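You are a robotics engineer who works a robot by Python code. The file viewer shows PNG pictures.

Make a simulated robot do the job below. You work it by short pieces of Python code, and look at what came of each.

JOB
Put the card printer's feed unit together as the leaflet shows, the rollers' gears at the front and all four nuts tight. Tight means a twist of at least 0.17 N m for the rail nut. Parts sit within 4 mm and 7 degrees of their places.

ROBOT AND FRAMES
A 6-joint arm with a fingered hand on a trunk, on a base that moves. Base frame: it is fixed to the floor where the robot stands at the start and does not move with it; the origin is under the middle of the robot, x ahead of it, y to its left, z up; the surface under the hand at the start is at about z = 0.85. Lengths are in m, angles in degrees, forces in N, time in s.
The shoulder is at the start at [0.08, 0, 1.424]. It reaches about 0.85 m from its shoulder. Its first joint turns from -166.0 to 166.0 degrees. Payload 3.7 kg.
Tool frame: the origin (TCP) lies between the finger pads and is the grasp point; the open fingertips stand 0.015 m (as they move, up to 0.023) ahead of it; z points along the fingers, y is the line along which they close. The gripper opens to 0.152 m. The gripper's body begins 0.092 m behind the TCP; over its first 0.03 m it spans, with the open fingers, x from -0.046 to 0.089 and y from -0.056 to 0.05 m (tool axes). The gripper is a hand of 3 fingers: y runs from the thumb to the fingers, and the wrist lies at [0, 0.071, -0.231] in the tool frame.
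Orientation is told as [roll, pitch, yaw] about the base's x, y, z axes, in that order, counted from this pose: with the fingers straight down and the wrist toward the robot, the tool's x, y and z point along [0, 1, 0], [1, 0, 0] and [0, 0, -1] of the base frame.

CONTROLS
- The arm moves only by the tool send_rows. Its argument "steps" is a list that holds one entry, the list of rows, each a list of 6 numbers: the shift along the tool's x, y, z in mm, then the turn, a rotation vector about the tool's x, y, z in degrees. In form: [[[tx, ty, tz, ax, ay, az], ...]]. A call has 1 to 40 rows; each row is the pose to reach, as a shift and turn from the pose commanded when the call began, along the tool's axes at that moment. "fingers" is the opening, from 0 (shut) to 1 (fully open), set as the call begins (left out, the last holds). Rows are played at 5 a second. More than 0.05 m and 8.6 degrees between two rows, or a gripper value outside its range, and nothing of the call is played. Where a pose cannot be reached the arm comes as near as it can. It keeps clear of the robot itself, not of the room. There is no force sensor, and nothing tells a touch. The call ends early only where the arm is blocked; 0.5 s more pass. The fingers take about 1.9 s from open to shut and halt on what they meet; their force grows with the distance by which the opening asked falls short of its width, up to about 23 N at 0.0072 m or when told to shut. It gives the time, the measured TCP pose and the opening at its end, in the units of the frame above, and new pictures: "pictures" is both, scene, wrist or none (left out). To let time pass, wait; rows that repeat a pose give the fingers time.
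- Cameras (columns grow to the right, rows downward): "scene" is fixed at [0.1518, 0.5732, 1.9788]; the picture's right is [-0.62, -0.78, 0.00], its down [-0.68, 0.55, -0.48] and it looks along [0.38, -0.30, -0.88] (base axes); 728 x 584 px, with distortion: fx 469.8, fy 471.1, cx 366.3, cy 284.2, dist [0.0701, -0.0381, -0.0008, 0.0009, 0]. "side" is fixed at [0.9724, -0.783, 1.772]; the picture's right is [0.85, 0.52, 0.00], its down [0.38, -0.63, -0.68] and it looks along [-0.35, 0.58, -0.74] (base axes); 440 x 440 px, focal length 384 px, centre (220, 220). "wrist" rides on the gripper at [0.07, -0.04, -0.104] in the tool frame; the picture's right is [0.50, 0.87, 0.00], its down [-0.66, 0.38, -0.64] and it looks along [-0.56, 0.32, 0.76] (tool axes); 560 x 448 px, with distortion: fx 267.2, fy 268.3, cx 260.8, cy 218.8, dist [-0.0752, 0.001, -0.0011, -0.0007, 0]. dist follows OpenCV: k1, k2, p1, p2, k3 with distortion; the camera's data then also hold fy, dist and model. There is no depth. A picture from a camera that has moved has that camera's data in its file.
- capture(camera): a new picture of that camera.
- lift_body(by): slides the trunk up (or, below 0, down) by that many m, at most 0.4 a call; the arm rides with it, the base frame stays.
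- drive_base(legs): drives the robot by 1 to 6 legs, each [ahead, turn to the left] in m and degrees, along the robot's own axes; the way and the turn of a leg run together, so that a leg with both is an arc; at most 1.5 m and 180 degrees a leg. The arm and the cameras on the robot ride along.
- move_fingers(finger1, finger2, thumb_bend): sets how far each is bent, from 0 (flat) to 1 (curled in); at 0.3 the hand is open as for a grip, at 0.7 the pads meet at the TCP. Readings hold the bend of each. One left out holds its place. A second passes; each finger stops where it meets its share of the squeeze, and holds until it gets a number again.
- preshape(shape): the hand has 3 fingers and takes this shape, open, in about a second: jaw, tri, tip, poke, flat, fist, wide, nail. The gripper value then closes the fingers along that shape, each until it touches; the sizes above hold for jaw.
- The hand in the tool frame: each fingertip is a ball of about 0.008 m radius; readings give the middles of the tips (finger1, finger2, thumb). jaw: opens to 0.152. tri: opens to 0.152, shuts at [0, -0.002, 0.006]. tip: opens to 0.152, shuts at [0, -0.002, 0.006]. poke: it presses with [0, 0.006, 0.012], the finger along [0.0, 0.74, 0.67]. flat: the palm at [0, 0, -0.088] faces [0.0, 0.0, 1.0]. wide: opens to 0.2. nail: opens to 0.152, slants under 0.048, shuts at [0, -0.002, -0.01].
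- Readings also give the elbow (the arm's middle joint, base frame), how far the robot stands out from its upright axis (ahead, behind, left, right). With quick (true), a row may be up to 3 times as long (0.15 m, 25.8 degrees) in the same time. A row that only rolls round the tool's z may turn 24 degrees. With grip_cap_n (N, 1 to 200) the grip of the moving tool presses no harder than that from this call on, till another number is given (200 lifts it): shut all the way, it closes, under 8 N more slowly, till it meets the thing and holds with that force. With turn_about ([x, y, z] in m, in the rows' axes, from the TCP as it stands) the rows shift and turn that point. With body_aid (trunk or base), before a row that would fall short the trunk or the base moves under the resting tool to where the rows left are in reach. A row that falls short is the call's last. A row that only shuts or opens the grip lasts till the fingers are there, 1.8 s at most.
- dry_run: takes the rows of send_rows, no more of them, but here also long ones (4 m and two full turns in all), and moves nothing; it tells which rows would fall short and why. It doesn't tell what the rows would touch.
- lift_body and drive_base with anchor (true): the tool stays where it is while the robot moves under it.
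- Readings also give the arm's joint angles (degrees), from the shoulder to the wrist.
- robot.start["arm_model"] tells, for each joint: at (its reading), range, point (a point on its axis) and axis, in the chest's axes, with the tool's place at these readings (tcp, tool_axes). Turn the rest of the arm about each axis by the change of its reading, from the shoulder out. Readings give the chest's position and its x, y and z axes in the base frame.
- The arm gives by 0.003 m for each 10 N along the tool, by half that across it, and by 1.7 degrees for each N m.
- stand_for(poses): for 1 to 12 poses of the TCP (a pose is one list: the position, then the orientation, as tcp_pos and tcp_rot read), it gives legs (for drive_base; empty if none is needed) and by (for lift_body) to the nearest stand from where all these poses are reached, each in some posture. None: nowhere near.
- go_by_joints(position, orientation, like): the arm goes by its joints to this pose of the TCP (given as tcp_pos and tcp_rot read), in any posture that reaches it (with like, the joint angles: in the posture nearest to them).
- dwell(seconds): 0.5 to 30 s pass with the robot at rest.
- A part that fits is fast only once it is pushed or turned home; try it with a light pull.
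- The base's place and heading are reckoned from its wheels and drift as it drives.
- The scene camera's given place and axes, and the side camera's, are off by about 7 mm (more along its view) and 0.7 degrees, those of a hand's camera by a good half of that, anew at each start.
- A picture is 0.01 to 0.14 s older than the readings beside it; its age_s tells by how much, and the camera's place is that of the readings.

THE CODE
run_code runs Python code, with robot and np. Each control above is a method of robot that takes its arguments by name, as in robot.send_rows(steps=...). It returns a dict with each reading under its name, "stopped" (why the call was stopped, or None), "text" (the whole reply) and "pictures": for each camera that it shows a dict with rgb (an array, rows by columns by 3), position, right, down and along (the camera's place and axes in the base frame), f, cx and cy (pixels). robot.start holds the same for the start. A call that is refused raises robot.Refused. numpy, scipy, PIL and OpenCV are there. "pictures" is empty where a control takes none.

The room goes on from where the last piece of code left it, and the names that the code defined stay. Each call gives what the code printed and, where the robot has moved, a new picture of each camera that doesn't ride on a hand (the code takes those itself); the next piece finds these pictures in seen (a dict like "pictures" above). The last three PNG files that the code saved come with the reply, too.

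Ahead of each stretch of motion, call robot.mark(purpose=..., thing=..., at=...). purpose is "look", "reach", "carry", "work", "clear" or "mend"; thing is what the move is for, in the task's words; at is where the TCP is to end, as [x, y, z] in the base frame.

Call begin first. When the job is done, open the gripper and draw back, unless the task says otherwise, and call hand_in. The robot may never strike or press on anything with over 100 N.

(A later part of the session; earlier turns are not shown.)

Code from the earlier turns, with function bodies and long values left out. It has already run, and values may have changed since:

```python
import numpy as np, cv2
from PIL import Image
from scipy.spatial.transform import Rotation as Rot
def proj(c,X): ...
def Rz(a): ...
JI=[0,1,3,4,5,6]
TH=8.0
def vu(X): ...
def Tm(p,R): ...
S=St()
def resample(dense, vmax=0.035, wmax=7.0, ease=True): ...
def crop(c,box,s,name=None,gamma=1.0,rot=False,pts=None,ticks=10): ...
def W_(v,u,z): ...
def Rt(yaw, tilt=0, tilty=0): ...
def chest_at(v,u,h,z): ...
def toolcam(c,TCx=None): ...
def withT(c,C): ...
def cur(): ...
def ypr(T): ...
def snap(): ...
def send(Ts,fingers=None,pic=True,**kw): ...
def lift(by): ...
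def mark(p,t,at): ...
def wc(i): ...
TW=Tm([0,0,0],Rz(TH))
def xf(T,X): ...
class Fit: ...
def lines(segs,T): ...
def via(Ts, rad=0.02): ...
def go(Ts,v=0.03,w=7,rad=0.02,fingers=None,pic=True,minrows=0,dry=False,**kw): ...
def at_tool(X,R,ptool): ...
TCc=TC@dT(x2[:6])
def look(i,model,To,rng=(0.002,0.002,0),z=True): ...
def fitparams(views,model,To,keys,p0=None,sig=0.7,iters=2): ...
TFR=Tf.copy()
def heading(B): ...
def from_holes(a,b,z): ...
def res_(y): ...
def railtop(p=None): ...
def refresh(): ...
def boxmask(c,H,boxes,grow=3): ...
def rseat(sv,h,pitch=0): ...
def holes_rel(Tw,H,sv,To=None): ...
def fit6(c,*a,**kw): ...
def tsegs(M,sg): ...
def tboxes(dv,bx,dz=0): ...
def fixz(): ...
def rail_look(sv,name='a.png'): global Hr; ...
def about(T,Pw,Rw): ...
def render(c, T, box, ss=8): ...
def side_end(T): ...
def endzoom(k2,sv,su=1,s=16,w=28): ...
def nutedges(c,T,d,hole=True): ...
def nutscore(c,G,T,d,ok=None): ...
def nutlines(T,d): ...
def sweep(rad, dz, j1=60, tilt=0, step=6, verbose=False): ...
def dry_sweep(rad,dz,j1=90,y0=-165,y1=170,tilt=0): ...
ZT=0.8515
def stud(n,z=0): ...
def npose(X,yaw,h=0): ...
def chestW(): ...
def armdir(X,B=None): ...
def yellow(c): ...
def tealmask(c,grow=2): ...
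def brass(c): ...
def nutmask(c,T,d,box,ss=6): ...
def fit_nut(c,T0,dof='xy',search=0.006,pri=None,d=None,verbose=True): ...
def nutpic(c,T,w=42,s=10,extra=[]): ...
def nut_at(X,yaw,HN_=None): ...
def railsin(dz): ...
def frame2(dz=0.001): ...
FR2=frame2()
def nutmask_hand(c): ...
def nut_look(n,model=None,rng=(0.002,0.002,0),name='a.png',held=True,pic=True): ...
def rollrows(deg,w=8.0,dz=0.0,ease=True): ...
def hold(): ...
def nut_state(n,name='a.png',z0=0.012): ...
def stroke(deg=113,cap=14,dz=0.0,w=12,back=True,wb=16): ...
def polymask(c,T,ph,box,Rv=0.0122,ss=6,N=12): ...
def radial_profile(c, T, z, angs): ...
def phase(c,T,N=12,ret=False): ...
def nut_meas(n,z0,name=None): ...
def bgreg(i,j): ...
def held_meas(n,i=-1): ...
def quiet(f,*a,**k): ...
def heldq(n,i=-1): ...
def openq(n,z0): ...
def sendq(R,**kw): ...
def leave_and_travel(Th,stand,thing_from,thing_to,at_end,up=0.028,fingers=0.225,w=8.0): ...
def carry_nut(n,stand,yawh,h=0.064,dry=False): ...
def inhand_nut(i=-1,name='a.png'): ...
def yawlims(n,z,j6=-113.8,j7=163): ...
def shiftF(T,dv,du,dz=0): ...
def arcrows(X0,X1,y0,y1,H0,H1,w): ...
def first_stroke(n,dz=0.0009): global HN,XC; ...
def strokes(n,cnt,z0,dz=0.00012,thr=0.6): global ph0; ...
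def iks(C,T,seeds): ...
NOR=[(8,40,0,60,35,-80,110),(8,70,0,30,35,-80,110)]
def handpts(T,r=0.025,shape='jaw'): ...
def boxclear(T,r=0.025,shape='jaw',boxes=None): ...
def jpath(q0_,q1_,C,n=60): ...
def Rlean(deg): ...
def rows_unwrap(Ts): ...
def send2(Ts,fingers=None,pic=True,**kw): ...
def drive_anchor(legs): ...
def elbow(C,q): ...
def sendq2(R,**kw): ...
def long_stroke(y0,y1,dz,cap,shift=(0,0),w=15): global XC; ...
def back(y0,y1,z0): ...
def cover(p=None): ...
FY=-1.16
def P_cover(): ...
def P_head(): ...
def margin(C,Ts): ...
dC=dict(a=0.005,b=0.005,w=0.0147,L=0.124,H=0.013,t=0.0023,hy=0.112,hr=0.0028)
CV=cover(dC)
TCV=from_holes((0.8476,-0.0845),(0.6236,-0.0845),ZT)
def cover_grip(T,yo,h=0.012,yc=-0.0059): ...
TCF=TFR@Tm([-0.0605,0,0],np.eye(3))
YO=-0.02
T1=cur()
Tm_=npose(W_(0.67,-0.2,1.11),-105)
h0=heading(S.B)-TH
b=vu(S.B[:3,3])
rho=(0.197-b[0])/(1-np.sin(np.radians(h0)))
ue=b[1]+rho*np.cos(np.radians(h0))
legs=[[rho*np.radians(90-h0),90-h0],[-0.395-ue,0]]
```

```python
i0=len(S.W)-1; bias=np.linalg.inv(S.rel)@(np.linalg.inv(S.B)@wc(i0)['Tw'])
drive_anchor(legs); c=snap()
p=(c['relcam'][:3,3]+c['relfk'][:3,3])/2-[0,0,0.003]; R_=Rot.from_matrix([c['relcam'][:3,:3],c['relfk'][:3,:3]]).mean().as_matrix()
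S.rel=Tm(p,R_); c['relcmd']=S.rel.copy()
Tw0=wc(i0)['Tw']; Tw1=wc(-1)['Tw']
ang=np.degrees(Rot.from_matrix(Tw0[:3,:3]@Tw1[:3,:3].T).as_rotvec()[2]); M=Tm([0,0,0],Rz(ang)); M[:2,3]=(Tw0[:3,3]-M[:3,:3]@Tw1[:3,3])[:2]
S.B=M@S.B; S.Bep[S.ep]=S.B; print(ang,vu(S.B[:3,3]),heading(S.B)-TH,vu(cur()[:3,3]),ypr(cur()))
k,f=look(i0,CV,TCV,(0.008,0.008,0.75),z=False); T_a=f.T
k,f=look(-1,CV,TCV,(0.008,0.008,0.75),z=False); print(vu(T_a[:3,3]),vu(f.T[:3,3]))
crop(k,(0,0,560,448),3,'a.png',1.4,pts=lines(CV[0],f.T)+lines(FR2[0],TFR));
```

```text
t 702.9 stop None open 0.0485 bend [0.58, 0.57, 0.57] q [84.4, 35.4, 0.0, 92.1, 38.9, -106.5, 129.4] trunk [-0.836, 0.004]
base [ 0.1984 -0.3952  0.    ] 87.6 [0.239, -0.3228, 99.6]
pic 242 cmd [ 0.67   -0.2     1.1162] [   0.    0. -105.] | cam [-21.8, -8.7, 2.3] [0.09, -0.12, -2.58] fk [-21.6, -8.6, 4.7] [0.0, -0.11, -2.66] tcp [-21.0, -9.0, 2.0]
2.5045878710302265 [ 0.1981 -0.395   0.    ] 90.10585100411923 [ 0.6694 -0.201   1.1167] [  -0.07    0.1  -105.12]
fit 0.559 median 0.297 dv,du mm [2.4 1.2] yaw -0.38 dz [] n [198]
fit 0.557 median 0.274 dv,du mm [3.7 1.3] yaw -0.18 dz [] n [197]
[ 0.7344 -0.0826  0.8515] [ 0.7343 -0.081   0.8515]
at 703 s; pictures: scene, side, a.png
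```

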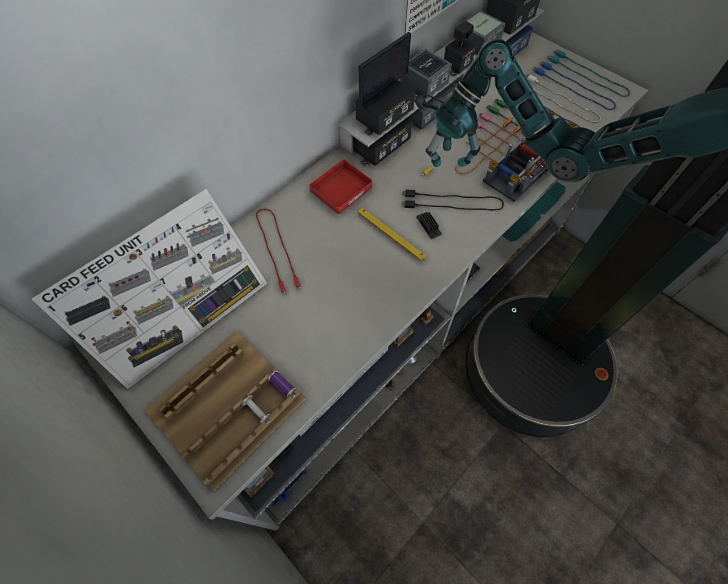

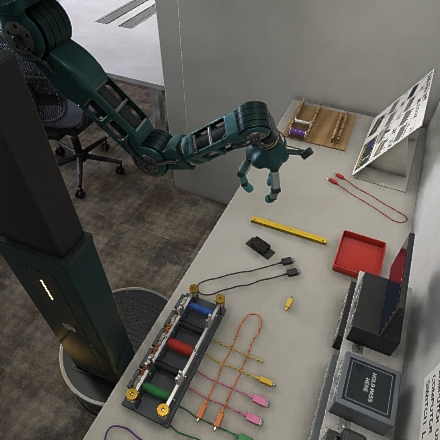

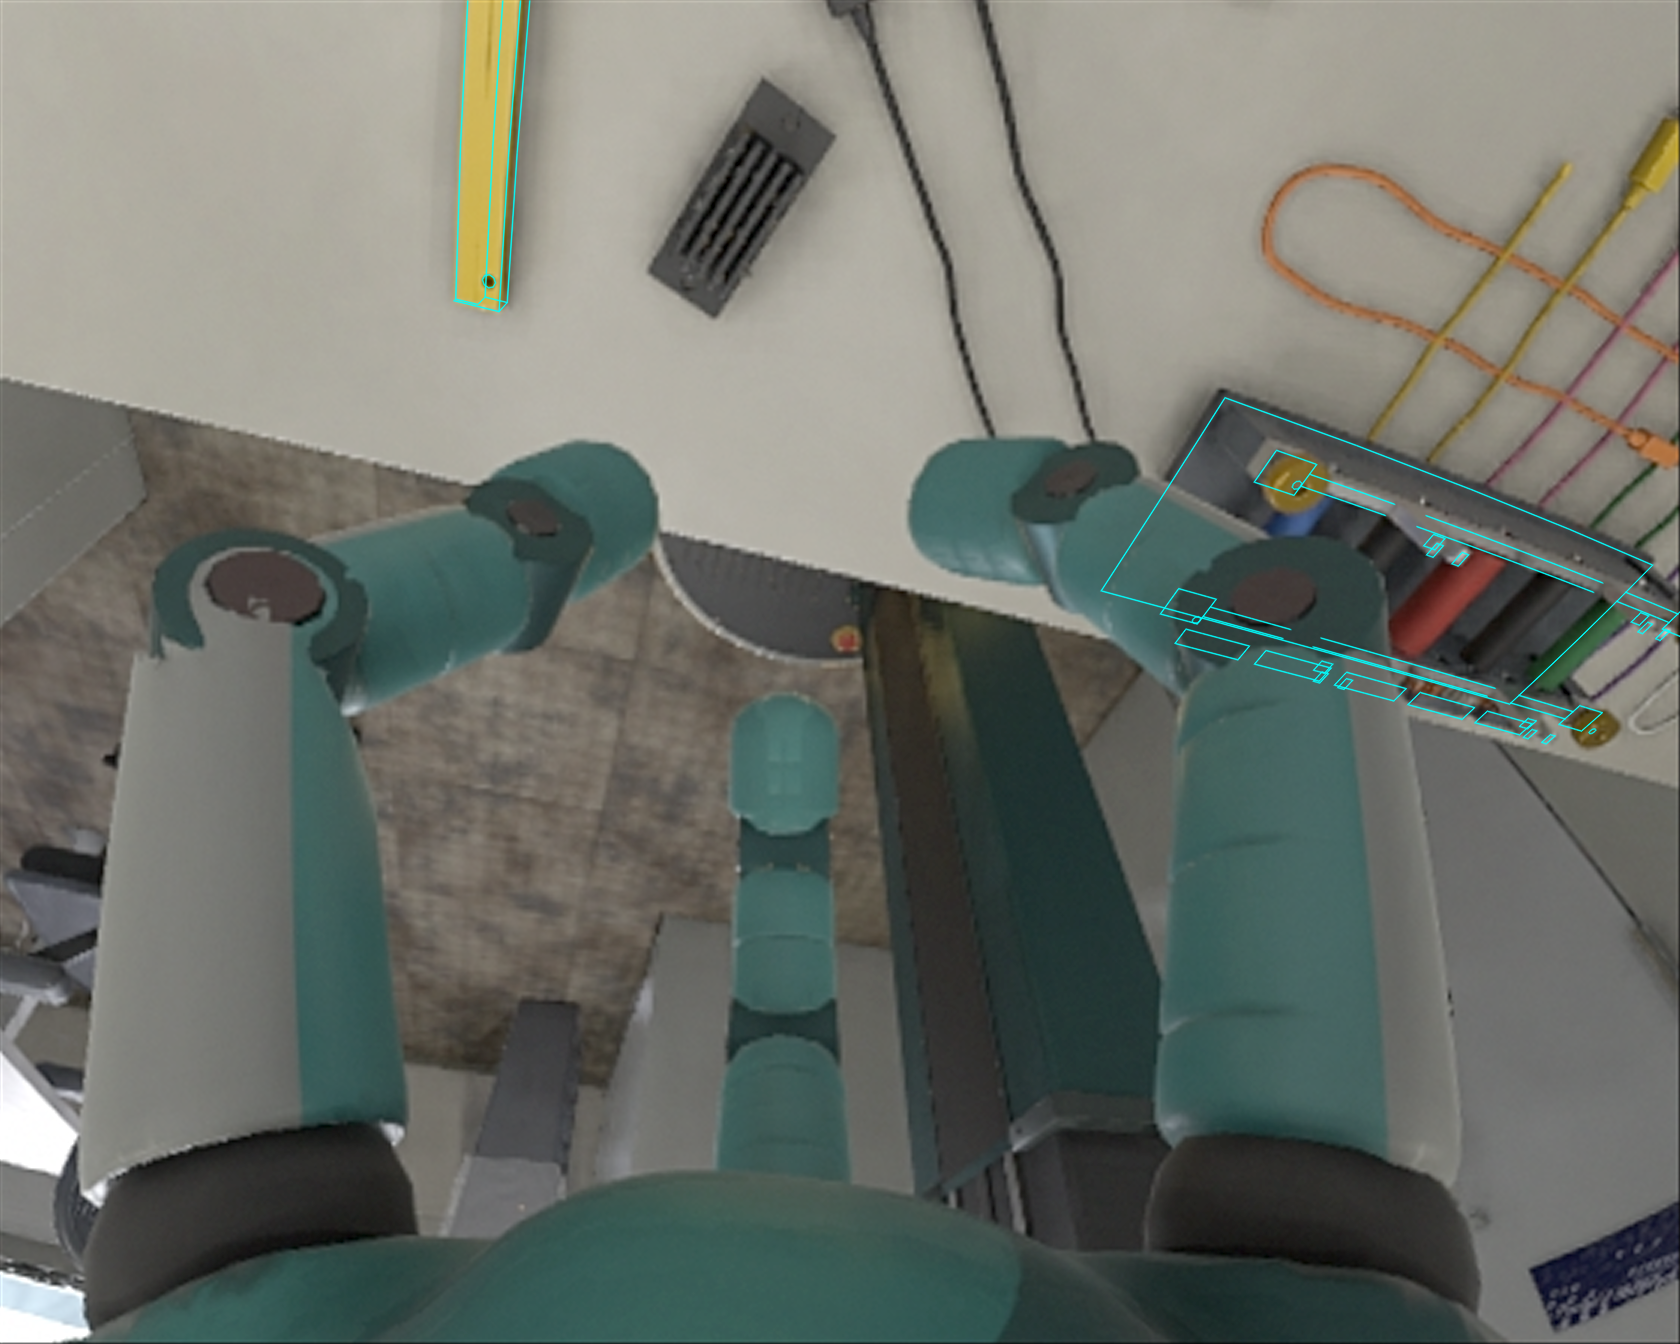

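```python
TCV=f.T.copy()
Th=cover_grip(TCV,YO,0.045); Th[2,3]+=0.1775
go([Th],v=0.035,pic=False)
lift(-0.1775); c=snap()
k,f=look(-1,CV,TCV,(0.004,0.004,0.75)); print(vu(f.T[:3,3]),heading(f.T)-TH)
crop(k,(0,0,560,448),3,'a.png',1.4,pts=lines(CV[0],f.T));
```

```text
ik worst 0.0000 min [  74.   37.   27.   38. -104.  102.] max [ 83.  62.  88.  39. -79. 127.] end [ 74.  62.  27.  39. -79. 102.]
t 704.5 stop None open 0.0485 bend [0.58, 0.57, 0.57] q [73.7, 61.6, 0.0, 29.1, 38.7, -80.1, 103.5] trunk [-0.836, 0.004]
t 707.0 stop None open 0.0485 bend [0.58, 0.57, 0.57] q [73.8, 61.8, 0.0, 28.4, 38.8, -79.6, 103.1] trunk [-0.659, 0.181]
pic 243 cmd [ 0.7543 -0.0821  0.9027] [  0.     0.   -90.18] | cam [2.7, -0.7, 2.2] [0.24, 0.03, -0.2] fk [0.6, 0.5, 2.5] [0.08, -0.02, -0.18] tcp [1.6, -1.4, 2.7]
fit 0.496 median 0.216 dv,du mm [0.2 0.7] yaw 0.1 dz [-2.] n [317]
[ 0.7336 -0.0807  0.8495] 89.92011573410296
at 707 s; pictures: scene, side, a.png
```

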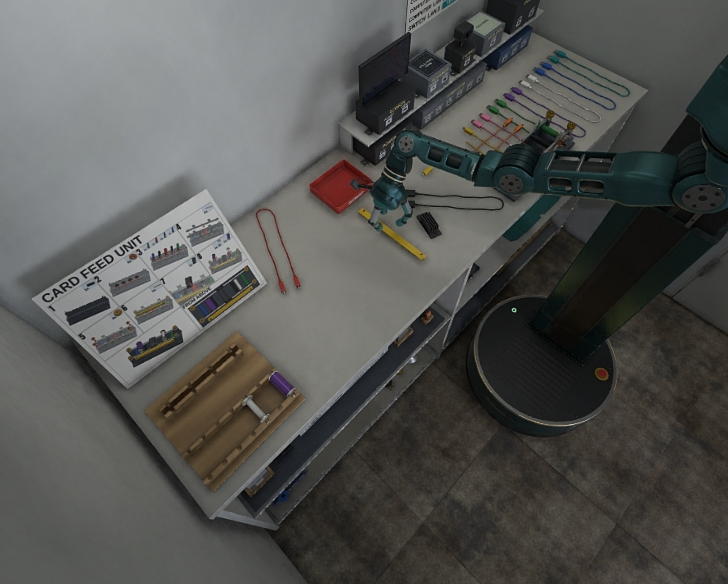

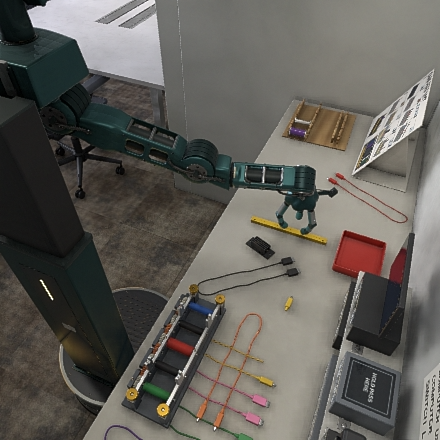

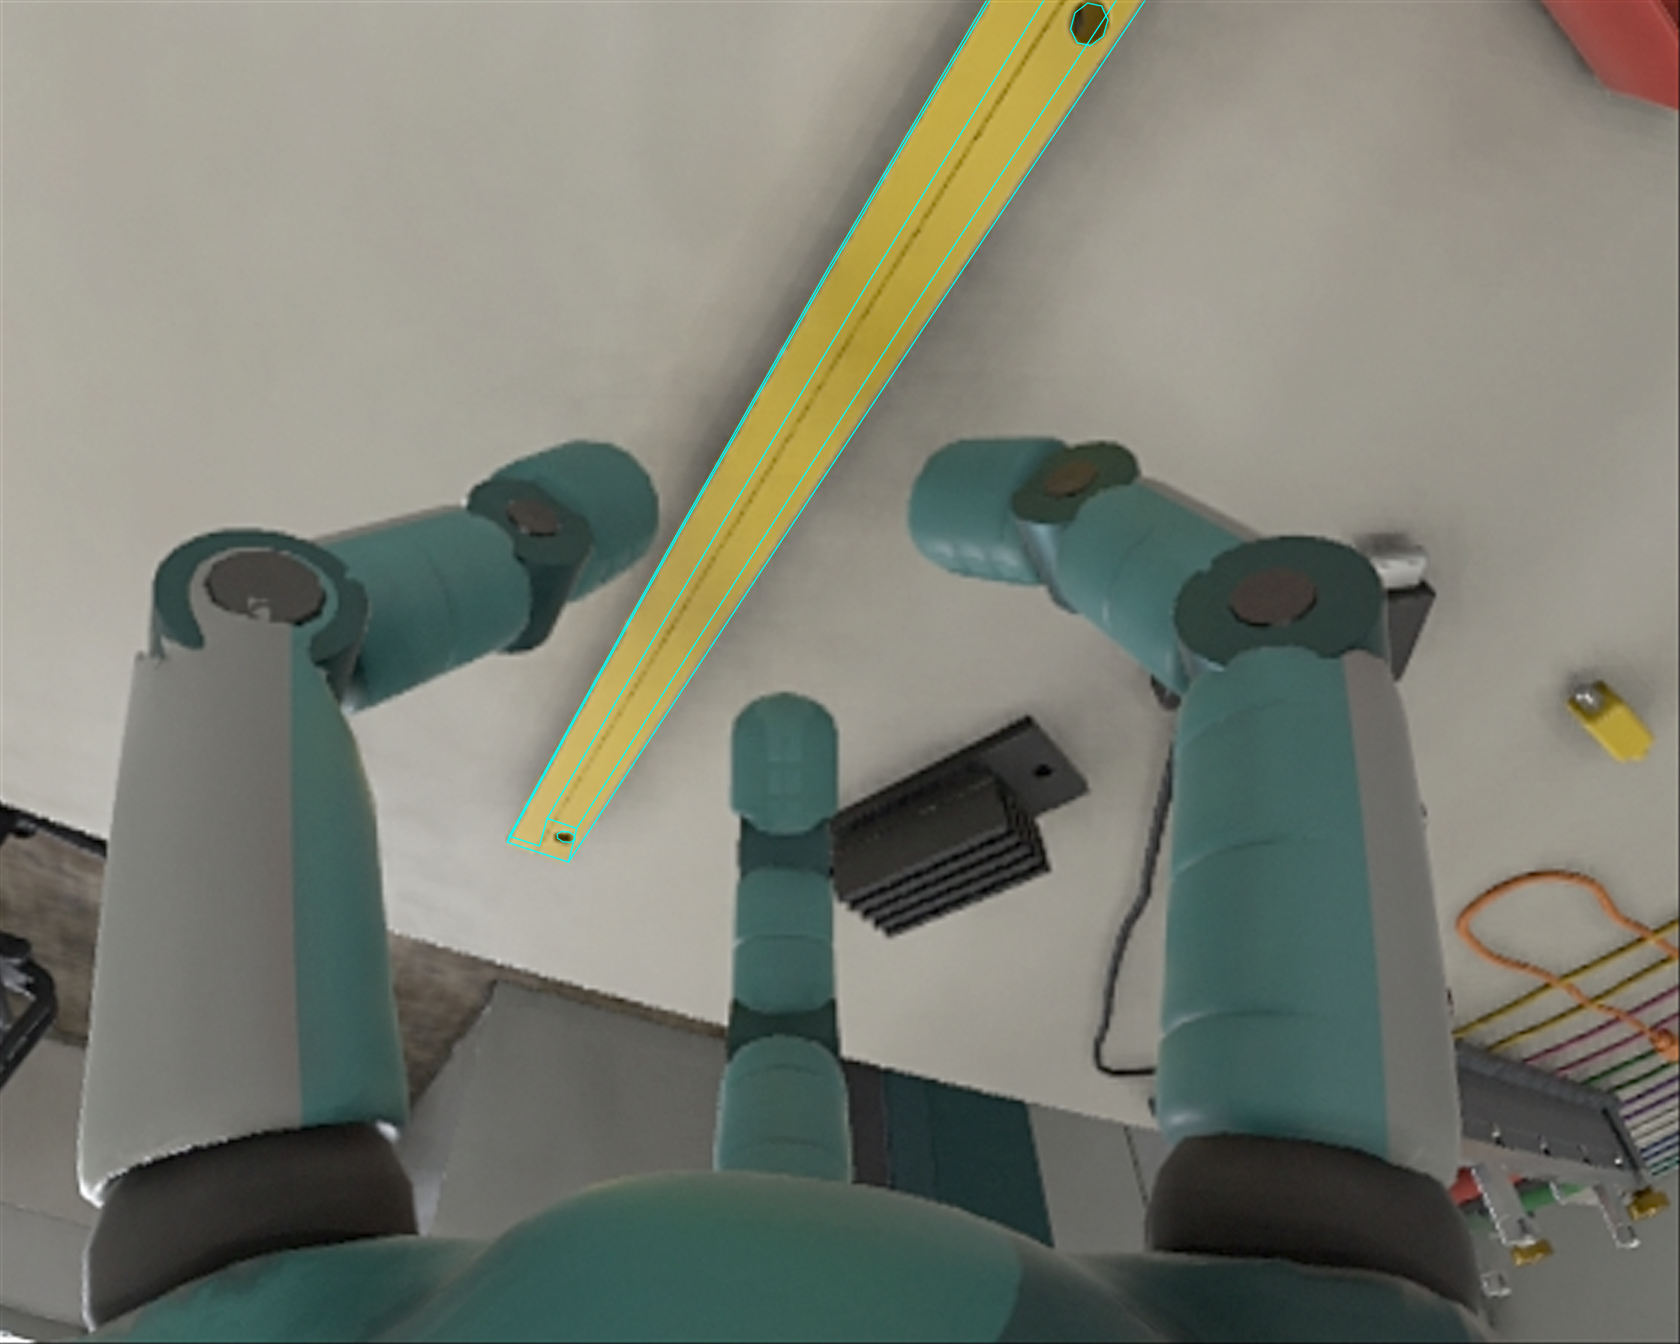

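```python
T243=f.T.copy()
ims=[]
for i in (222,225,227,231,160,192,161):
    k=wc(i); k.pop('extra',None)
    try:
        F=quiet(lambda:Fit([k],CV[0],CV[1],TCV,maxd=0.55).run((0.006,0.006,0.75),z=False))
        d,T=quiet(fitparams,[k],cover,F.T,['H'],dC,iters=2) if False else (None,None)
        sc_=[]
        for H in np.arange(0.009,0.0165,0.0005):
            m=cover(dict(dC,H=H)); G_=quiet(lambda:Fit([k],m[0],m[1],F.T,maxd=0.55).run((0.002,0.002,0),z=False)); sc_.append((round(G_.score(G_.M,0.6),4),round(H*1e3,1),G_))
        b=max(sc_,key=lambda t:t[0]); print(i,'n',int(F.v[0][1].sum()),'best H',b[:2],vu(b[2].T[:3,3]))
        ok=F.v[0][1]; uv=proj(k,xf(F.T,F.P[ok].mean(0))); m=cover(dict(dC,H=b[1]*1e-3))
        a=crop(k,(uv[0]-30,uv[1]-20,uv[0]+30,uv[1]+20),8.01,None,1.4,pts=lines(m[0],b[2].T))[:320,:480].copy(); cv2.putText(a,str(i),(5,20),0,0.7,(255,0,0),2); ims.append(a)
    except Exception as ex: print(i,'fail',ex)
while len(ims)<8: ims.append(np.zeros((320,480,3),np.uint8))
Image.fromarray(np.vstack([np.hstack(ims[:4]),np.hstack(ims[4:8])])).save('a.png')
d,T=fitparams([wc(243)],cover,T243,['a','w','L','hr'],dC,iters=2)
```

```text
222 n 15 best H (np.float64(0.7448), np.float64(12.0)) [ 0.7332 -0.084   0.8515]
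225 n 121 best H (np.float64(0.568), np.float64(12.0)) [ 0.736  -0.0835  0.8515]
227 n 109 best H (np.float64(0.6783), np.float64(12.0)) [ 0.743  -0.0817  0.8515]
231 n 66 best H (np.float64(0.6655), np.float64(12.0)) [ 0.7426 -0.0833  0.8515]
160 n 72 best H (np.float64(0.5619), np.float64(9.0)) [ 0.7348 -0.0869  0.8515]
192 n 71 best H (np.float64(0.5731), np.float64(9.0)) [ 0.7325 -0.0907  0.8515]
161 n 69 best H (np.float64(0.5157), np.float64(9.0)) [ 0.7343 -0.0865  0.8515]
0.516 [ 0.7337 -0.0805  0.85  ] 89.88 {'a': np.float64(4.72), 'w': np.float64(14.29), 'L': np.float64(123.89), 'hr': np.float64(2.92)}
0.5165 [ 0.7337 -0.0805  0.85  ] 89.89 {'a': np.float64(4.72), 'w': np.float64(14.26), 'L': np.float64(124.23), 'hr': np.float64(2.94)}
at 707 s; pictures: a.png
```

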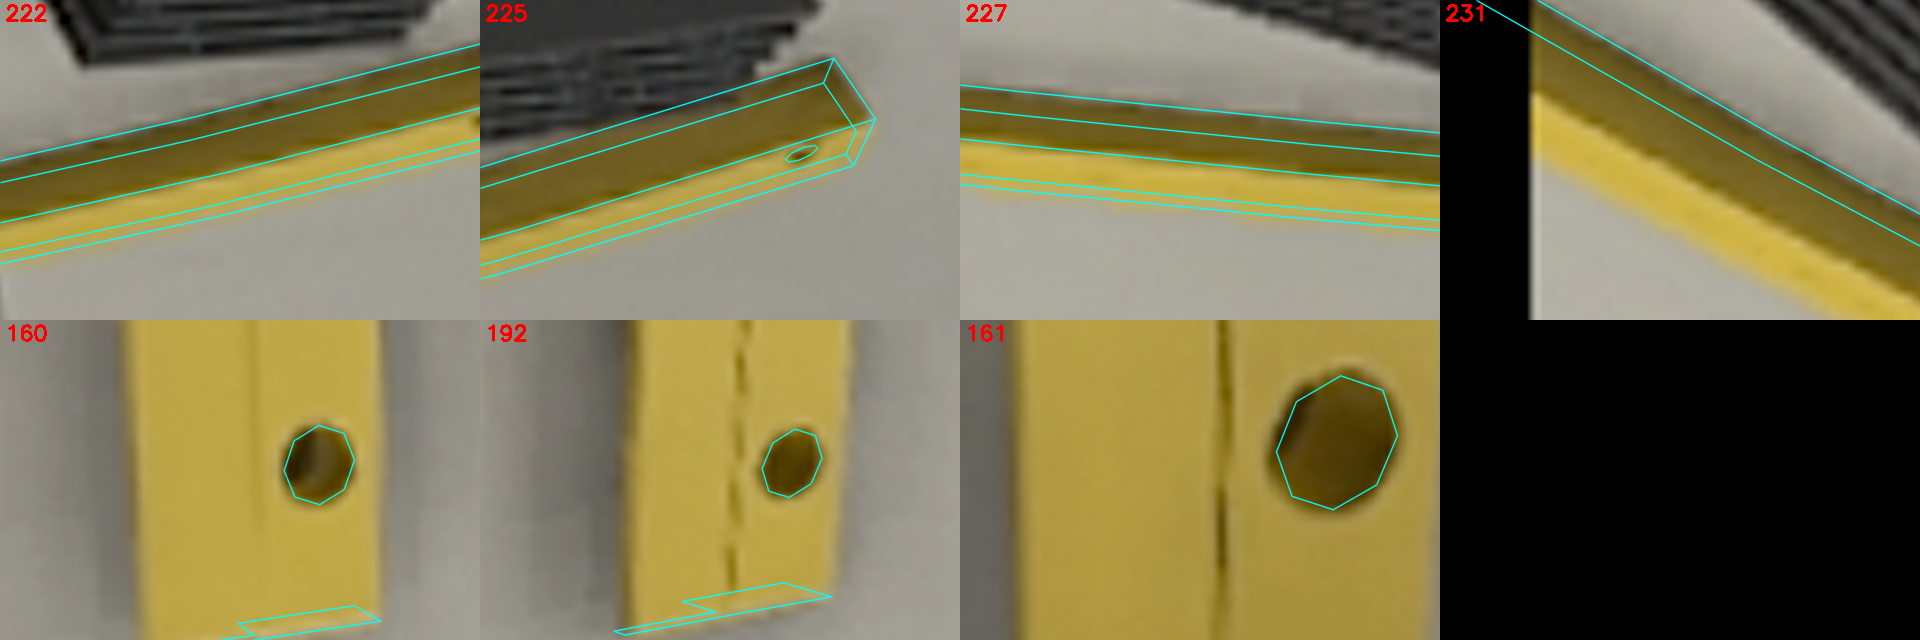

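```python
dC=dict(a=0.0047,b=0.0047,w=0.0143,L=0.124,H=0.012,t=0.0023,hy=0.112,hr=0.0029); CV=cover(dC)
k,f=look(-1,CV,TCV,(0.004,0.004,0.75)); TCV=f.T.copy()
Tg=cover_grip(TCV,YO,0.0125,yc=-0.0058); d=Tg[:3,3]-k['Tw'][:3,3]; print(vu(TCV[:3,3]),'needed move',np.round(vu(d)*1e3,1),ypr(Tg),ypr(k['Tw']))
lift(float(d[2])); c=snap()
k,f=look(-1,CV,TCV,(0.002,0.002,0)); Hc=np.linalg.inv(k['Tw'])@f.T
print('cover top centre line in tool',np.round(xf(Hc,[0.0048,YO,0.012])*1e3,1),S.last['fingertips'])
crop(k,(0,0,560,448),3,'a.png',1.4,pts=lines(CV[0],f.T));
```

```text
fit 0.516 median 0.203 dv,du mm [0.5 0.7] yaw 0.07 dz [-0.4] n [318]
[ 0.7337 -0.0805  0.8511] needed move [ -0.7  -0.4 -34.5] [  0.     0.   -90.11] [ -0.16  -0.01 -90.37]
t 708.1 stop None open 0.0485 bend [0.58, 0.57, 0.57] q [73.8, 61.5, 0.0, 29.6, 38.7, -80.2, 103.6] trunk [-0.624, 0.216]
pic 244 cmd [ 0.7543 -0.0821  0.8682] [  0.     0.   -90.18] | cam [0.1, -0.6, 2.5] [0.03, 0.06, -0.11] fk [0.6, 0.2, 5.0] [-0.04, -0.04, -0.19] tcp [1.5, -0.5, 1.3]
fit 0.518 median 0.24 dv,du mm [-0.6 -0.2] yaw 0.05 dz [0.2] n [311]
cover top centre line in tool [-0.6 -5.6  7.4] [[0.0271, 0.0157, 0.006], [-0.0282, 0.0161, 0.0064], [0.0003, -0.032, 0.0063]]
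at 708 s; pictures: scene, side, a.png
```

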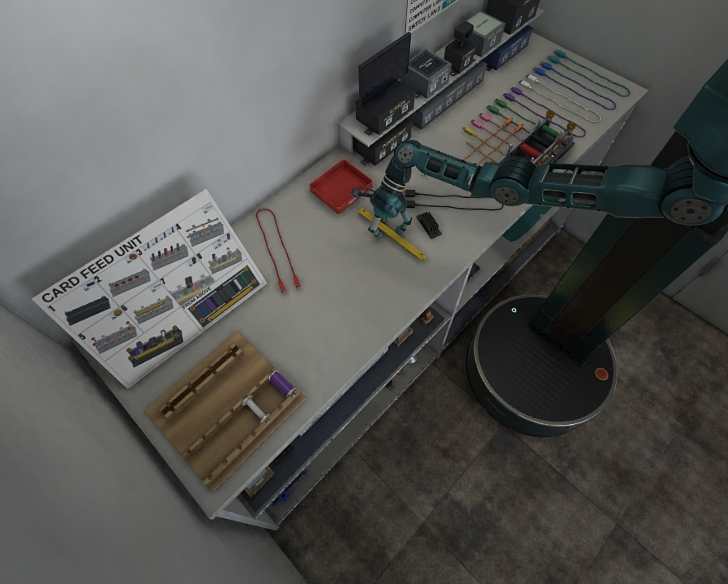

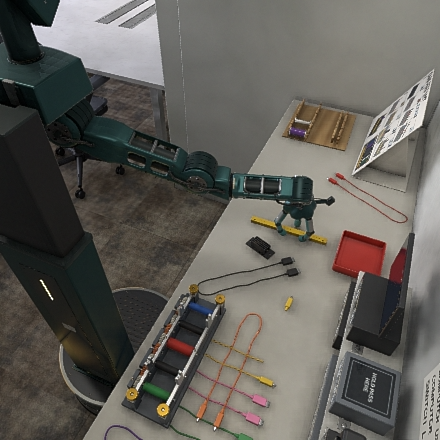

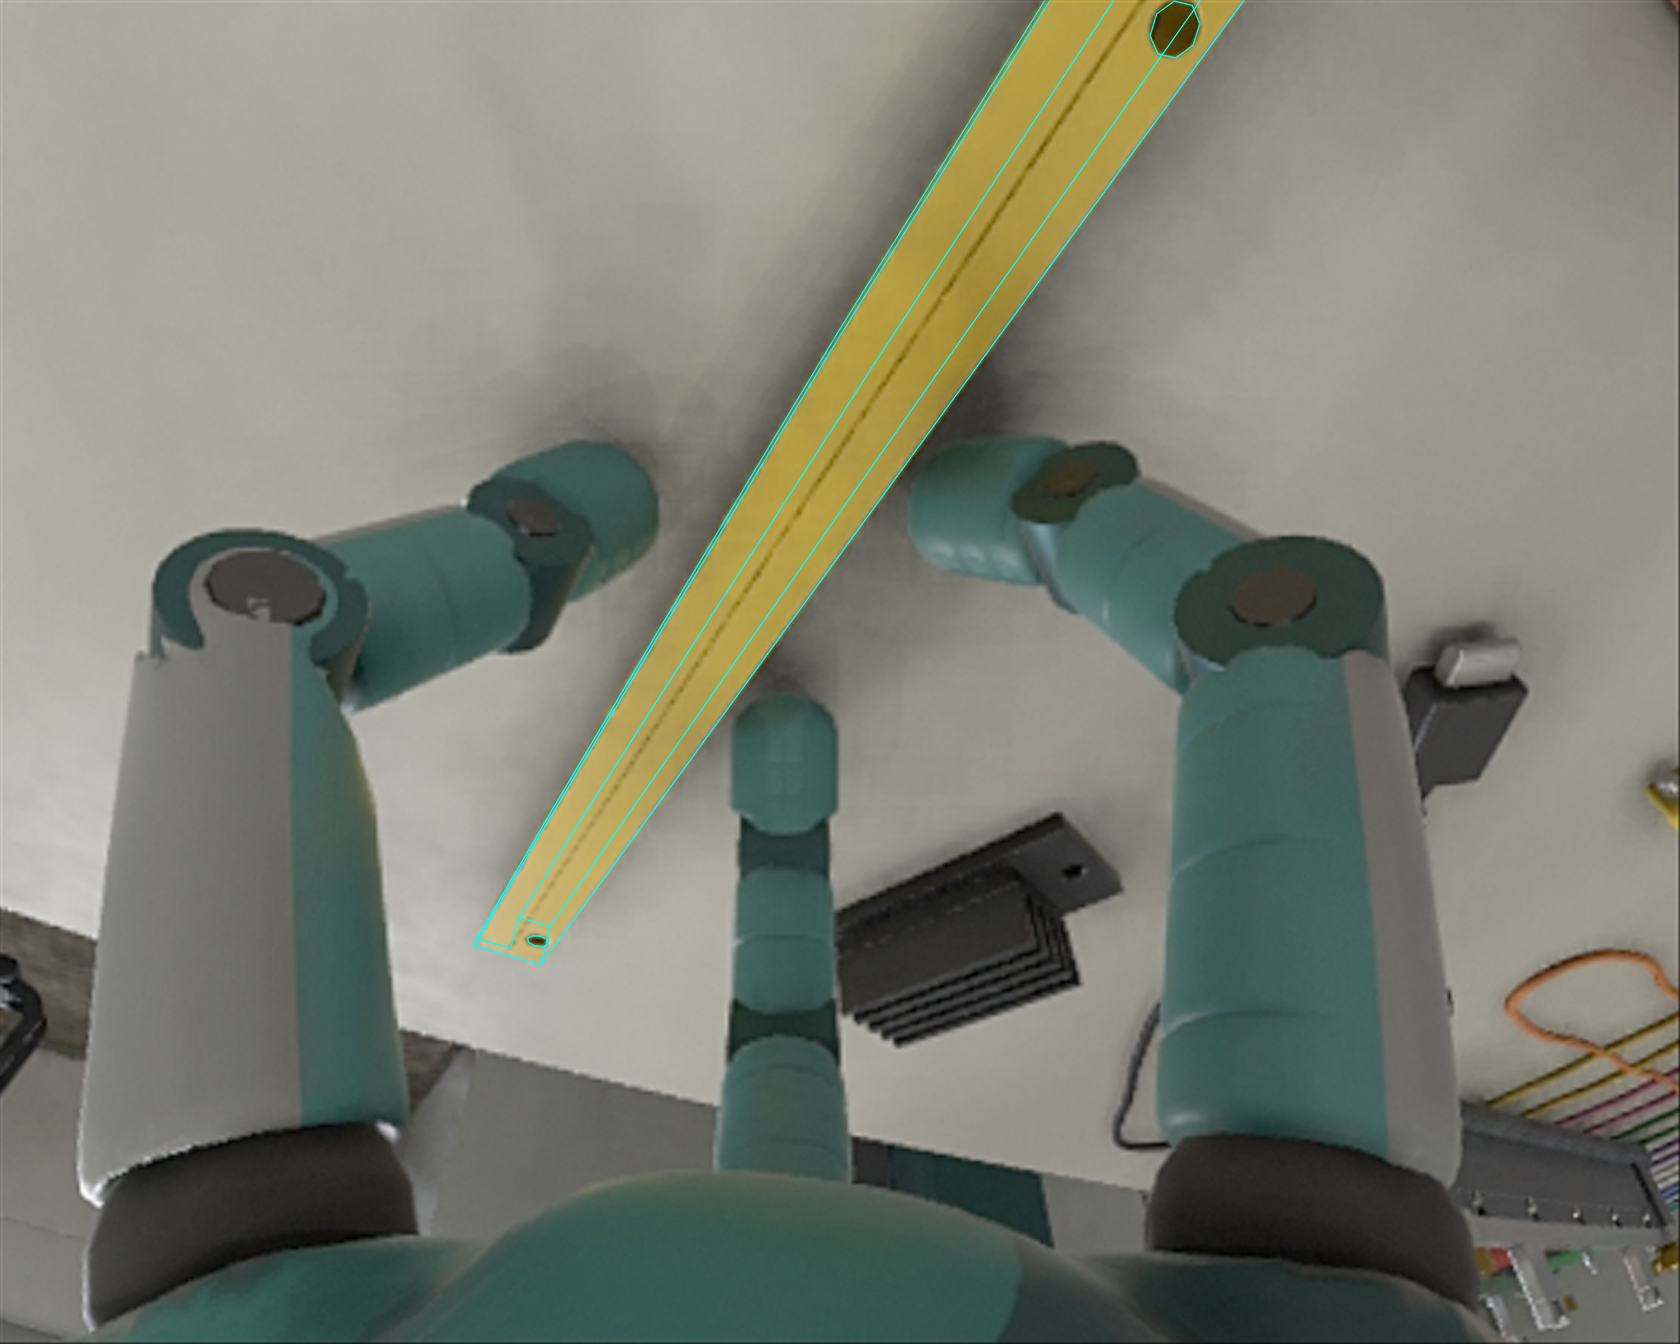

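```python
HC0=Hc.copy()
T=cur(); T[2,3]-=0.0013
c=send([T,T,T],fingers=0,grip_cap_n=7.5); print(S.last['fingertips'])
HC=fit6(c,CV,Tm([0,0,-0.0013],np.eye(3))@HC0,pri=(2,2,2,2,6,2))
print('top centre in tool',np.round(xf(HC,[0.0048,YO,0.012])*1e3,1))
kt=toolcam(c,TCc); crop(kt,(130,0,450,340),5,'a.png',1.4,pts=lines(CV[0][:4]+CV[0][12:20]+CV[0][25:],HC));
```

```text
t 709.2 stop None open 0.027 bend [0.63, 0.62, 0.63] q [73.8, 61.7, 0.0, 28.7, 38.8, -79.7, 103.2] trunk [-0.624, 0.216]
pic 245 cmd [ 0.7543 -0.0821  0.8669] [  0.     0.   -90.18] | cam [0.8, -0.3, 1.8] [0.06, -0.04, -0.12] fk [0.7, 0.4, 4.2] [0.03, -0.05, -0.19] tcp [1.2, 0.1, 1.8]
[[0.0184, 0.0106, 0.0067], [-0.0197, 0.0108, 0.0058], [0.0003, -0.0227, 0.0066]]
in hand: mm [0.15 0.23 0.57] deg [0.08 2.07 0.05] score 0.515
top centre in tool [-0.8 -6.2  5.7]
at 709 s; pictures: scene, side, a.png
```

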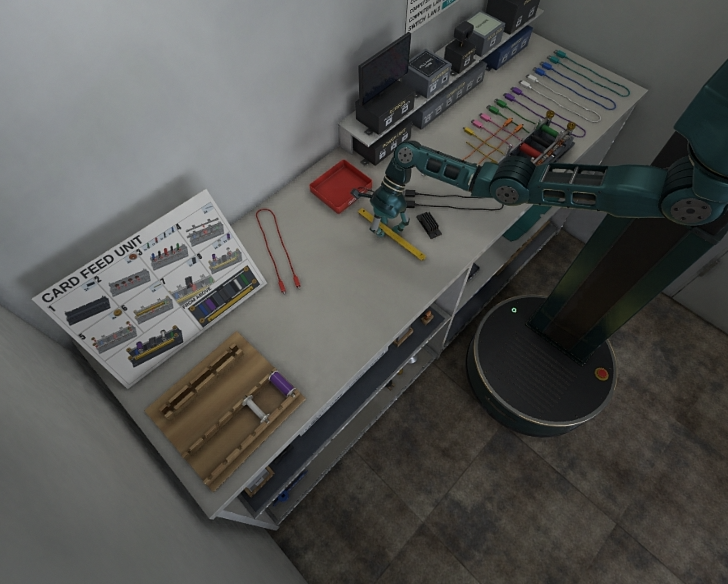

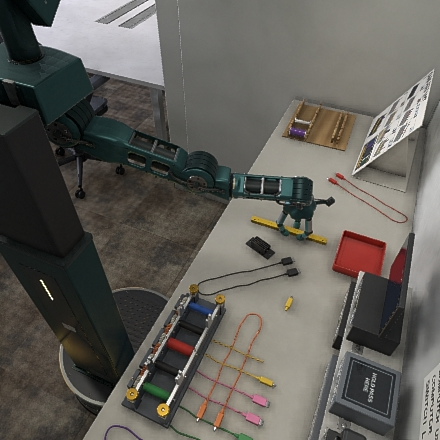

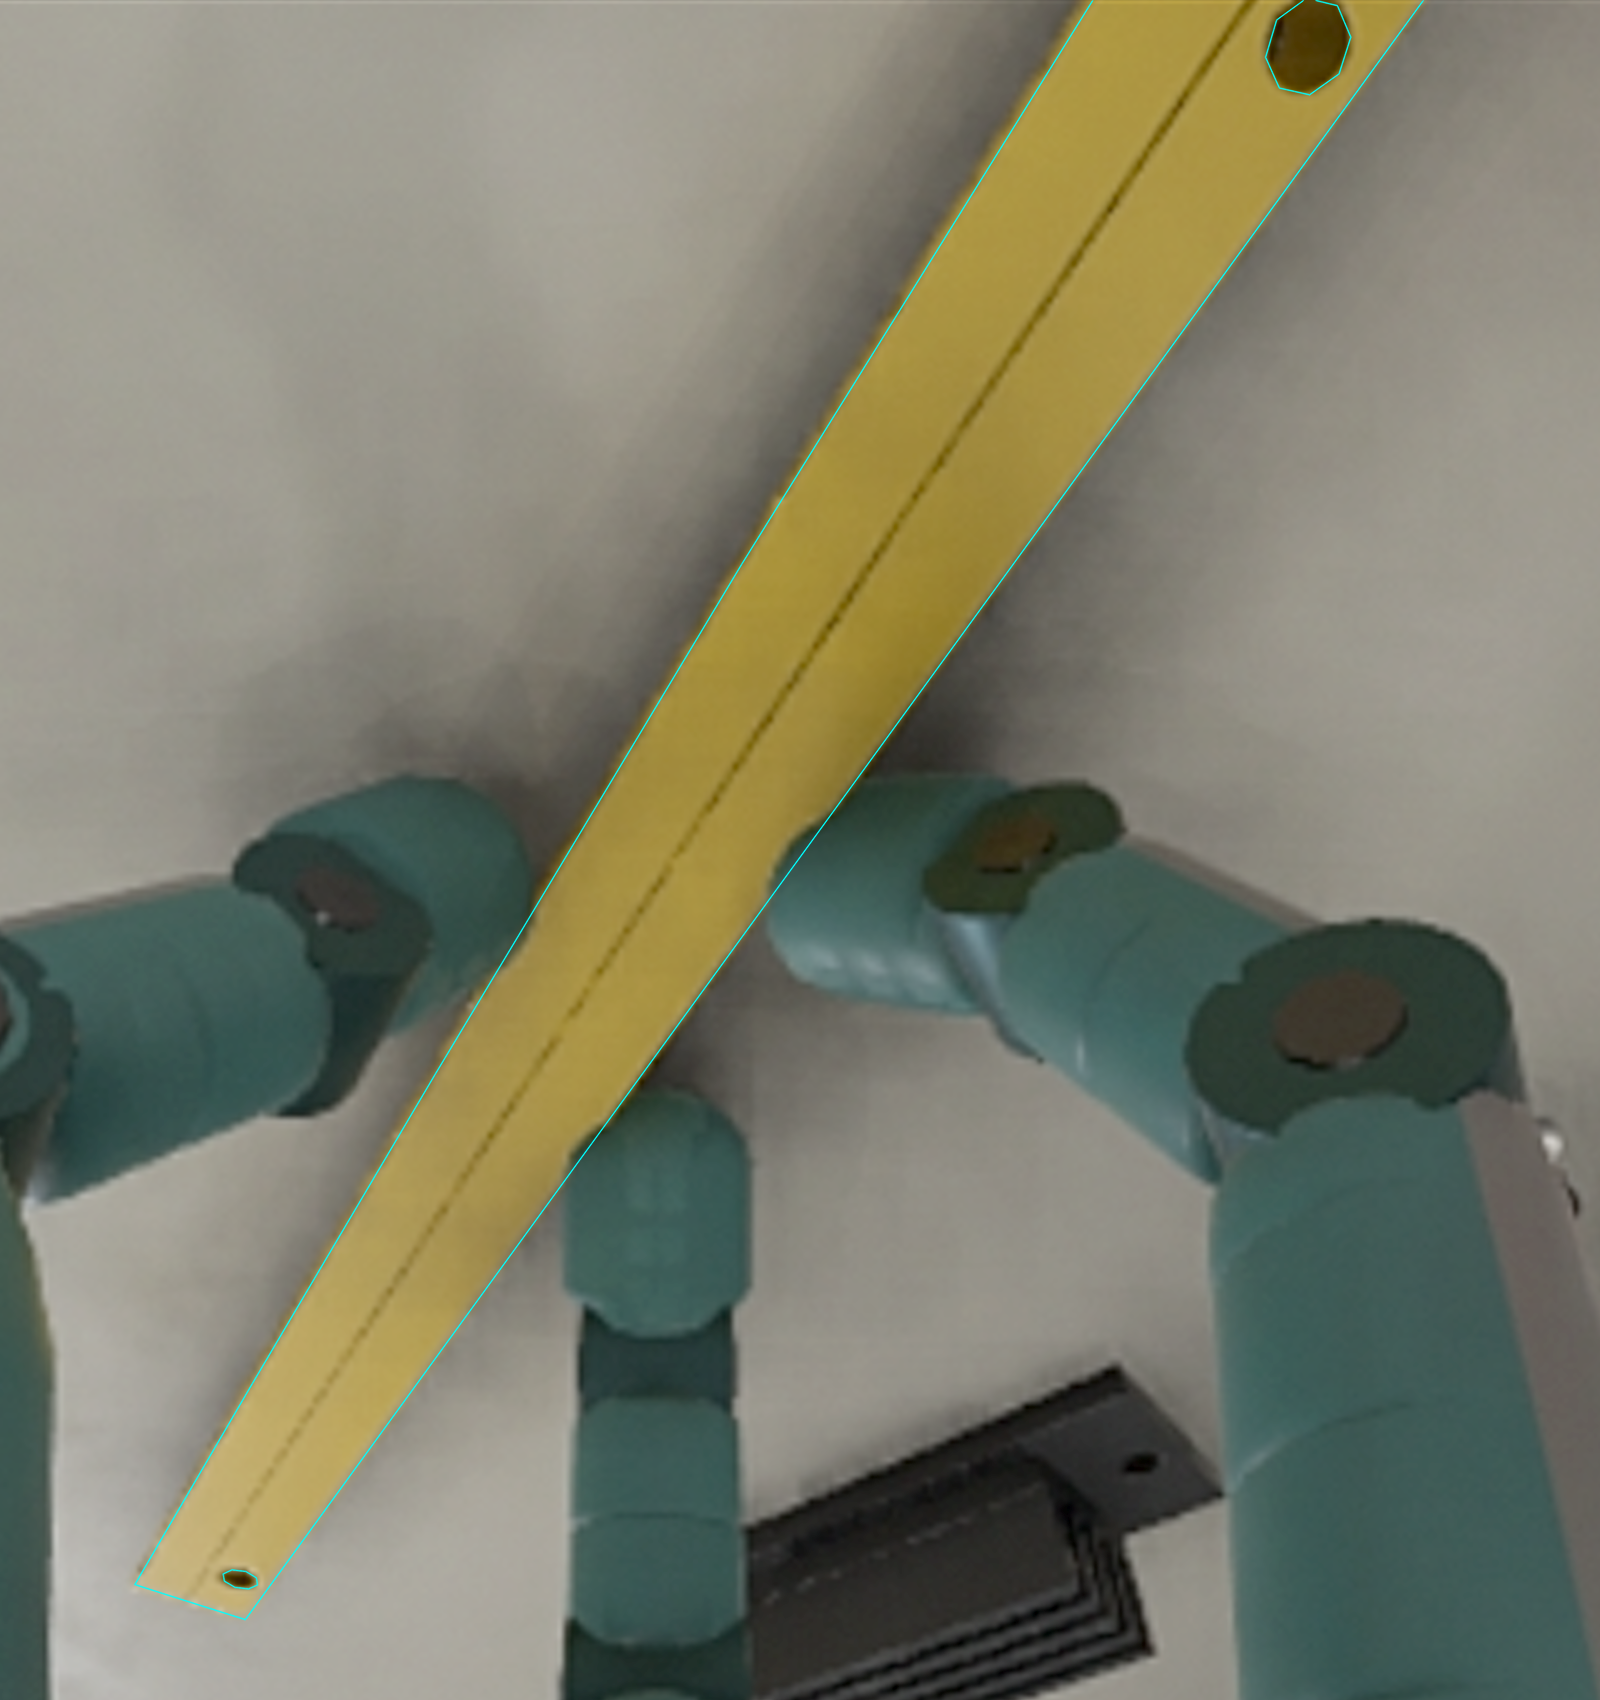

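```python
mark('carry','gear cover',cover_grip(TCF,YO)[:3,3])
lift(0.05); c=snap(); print(S.last['fingertips'])
HC1=fit6(c,CV,HC,pri=(2,2,2,3,8,2))
print('top centre in tool',np.round(xf(HC1,[0.0048,YO,0.012])*1e3,1),'vs before grip',np.round(np.degrees(Rot.from_matrix(HC0[:3,:3].T@HC1[:3,:3]).as_rotvec()),2))
kt=toolcam(c,TCc); crop(kt,(130,0,450,340),5,'a.png',1.4,pts=lines(CV[0][:4]+CV[0][12:20]+CV[0][25:],HC1));
```

```text
t 710.4 stop None open 0.0088 bend [0.68, 0.69, 0.66] q [73.8, 61.3, 0.0, 30.0, 38.7, -80.4, 103.7] trunk [-0.674, 0.166]
pic 246 cmd [ 0.7543 -0.0821  0.9169] [  0.     0.   -90.18] | cam [1.3, 1.0, 2.4] [0.14, 0.08, -0.13] fk [0.6, 0.6, 6.1] [-0.02, -0.05, -0.14] tcp [1.1, 0.8, 0.6]
[[0.0108, 0.0057, 0.0073], [-0.0079, 0.0052, 0.0071], [0.0005, -0.016, 0.0055]]
in hand: mm [ 1.32  0.53 -1.22] deg [ 1.96  5.57 -0.68] score 0.243
top centre in tool [-0.9 -8.3  8.2] vs before grip [ 2.03  7.64 -0.66]
at 710 s; pictures: scene, side, a.png
```

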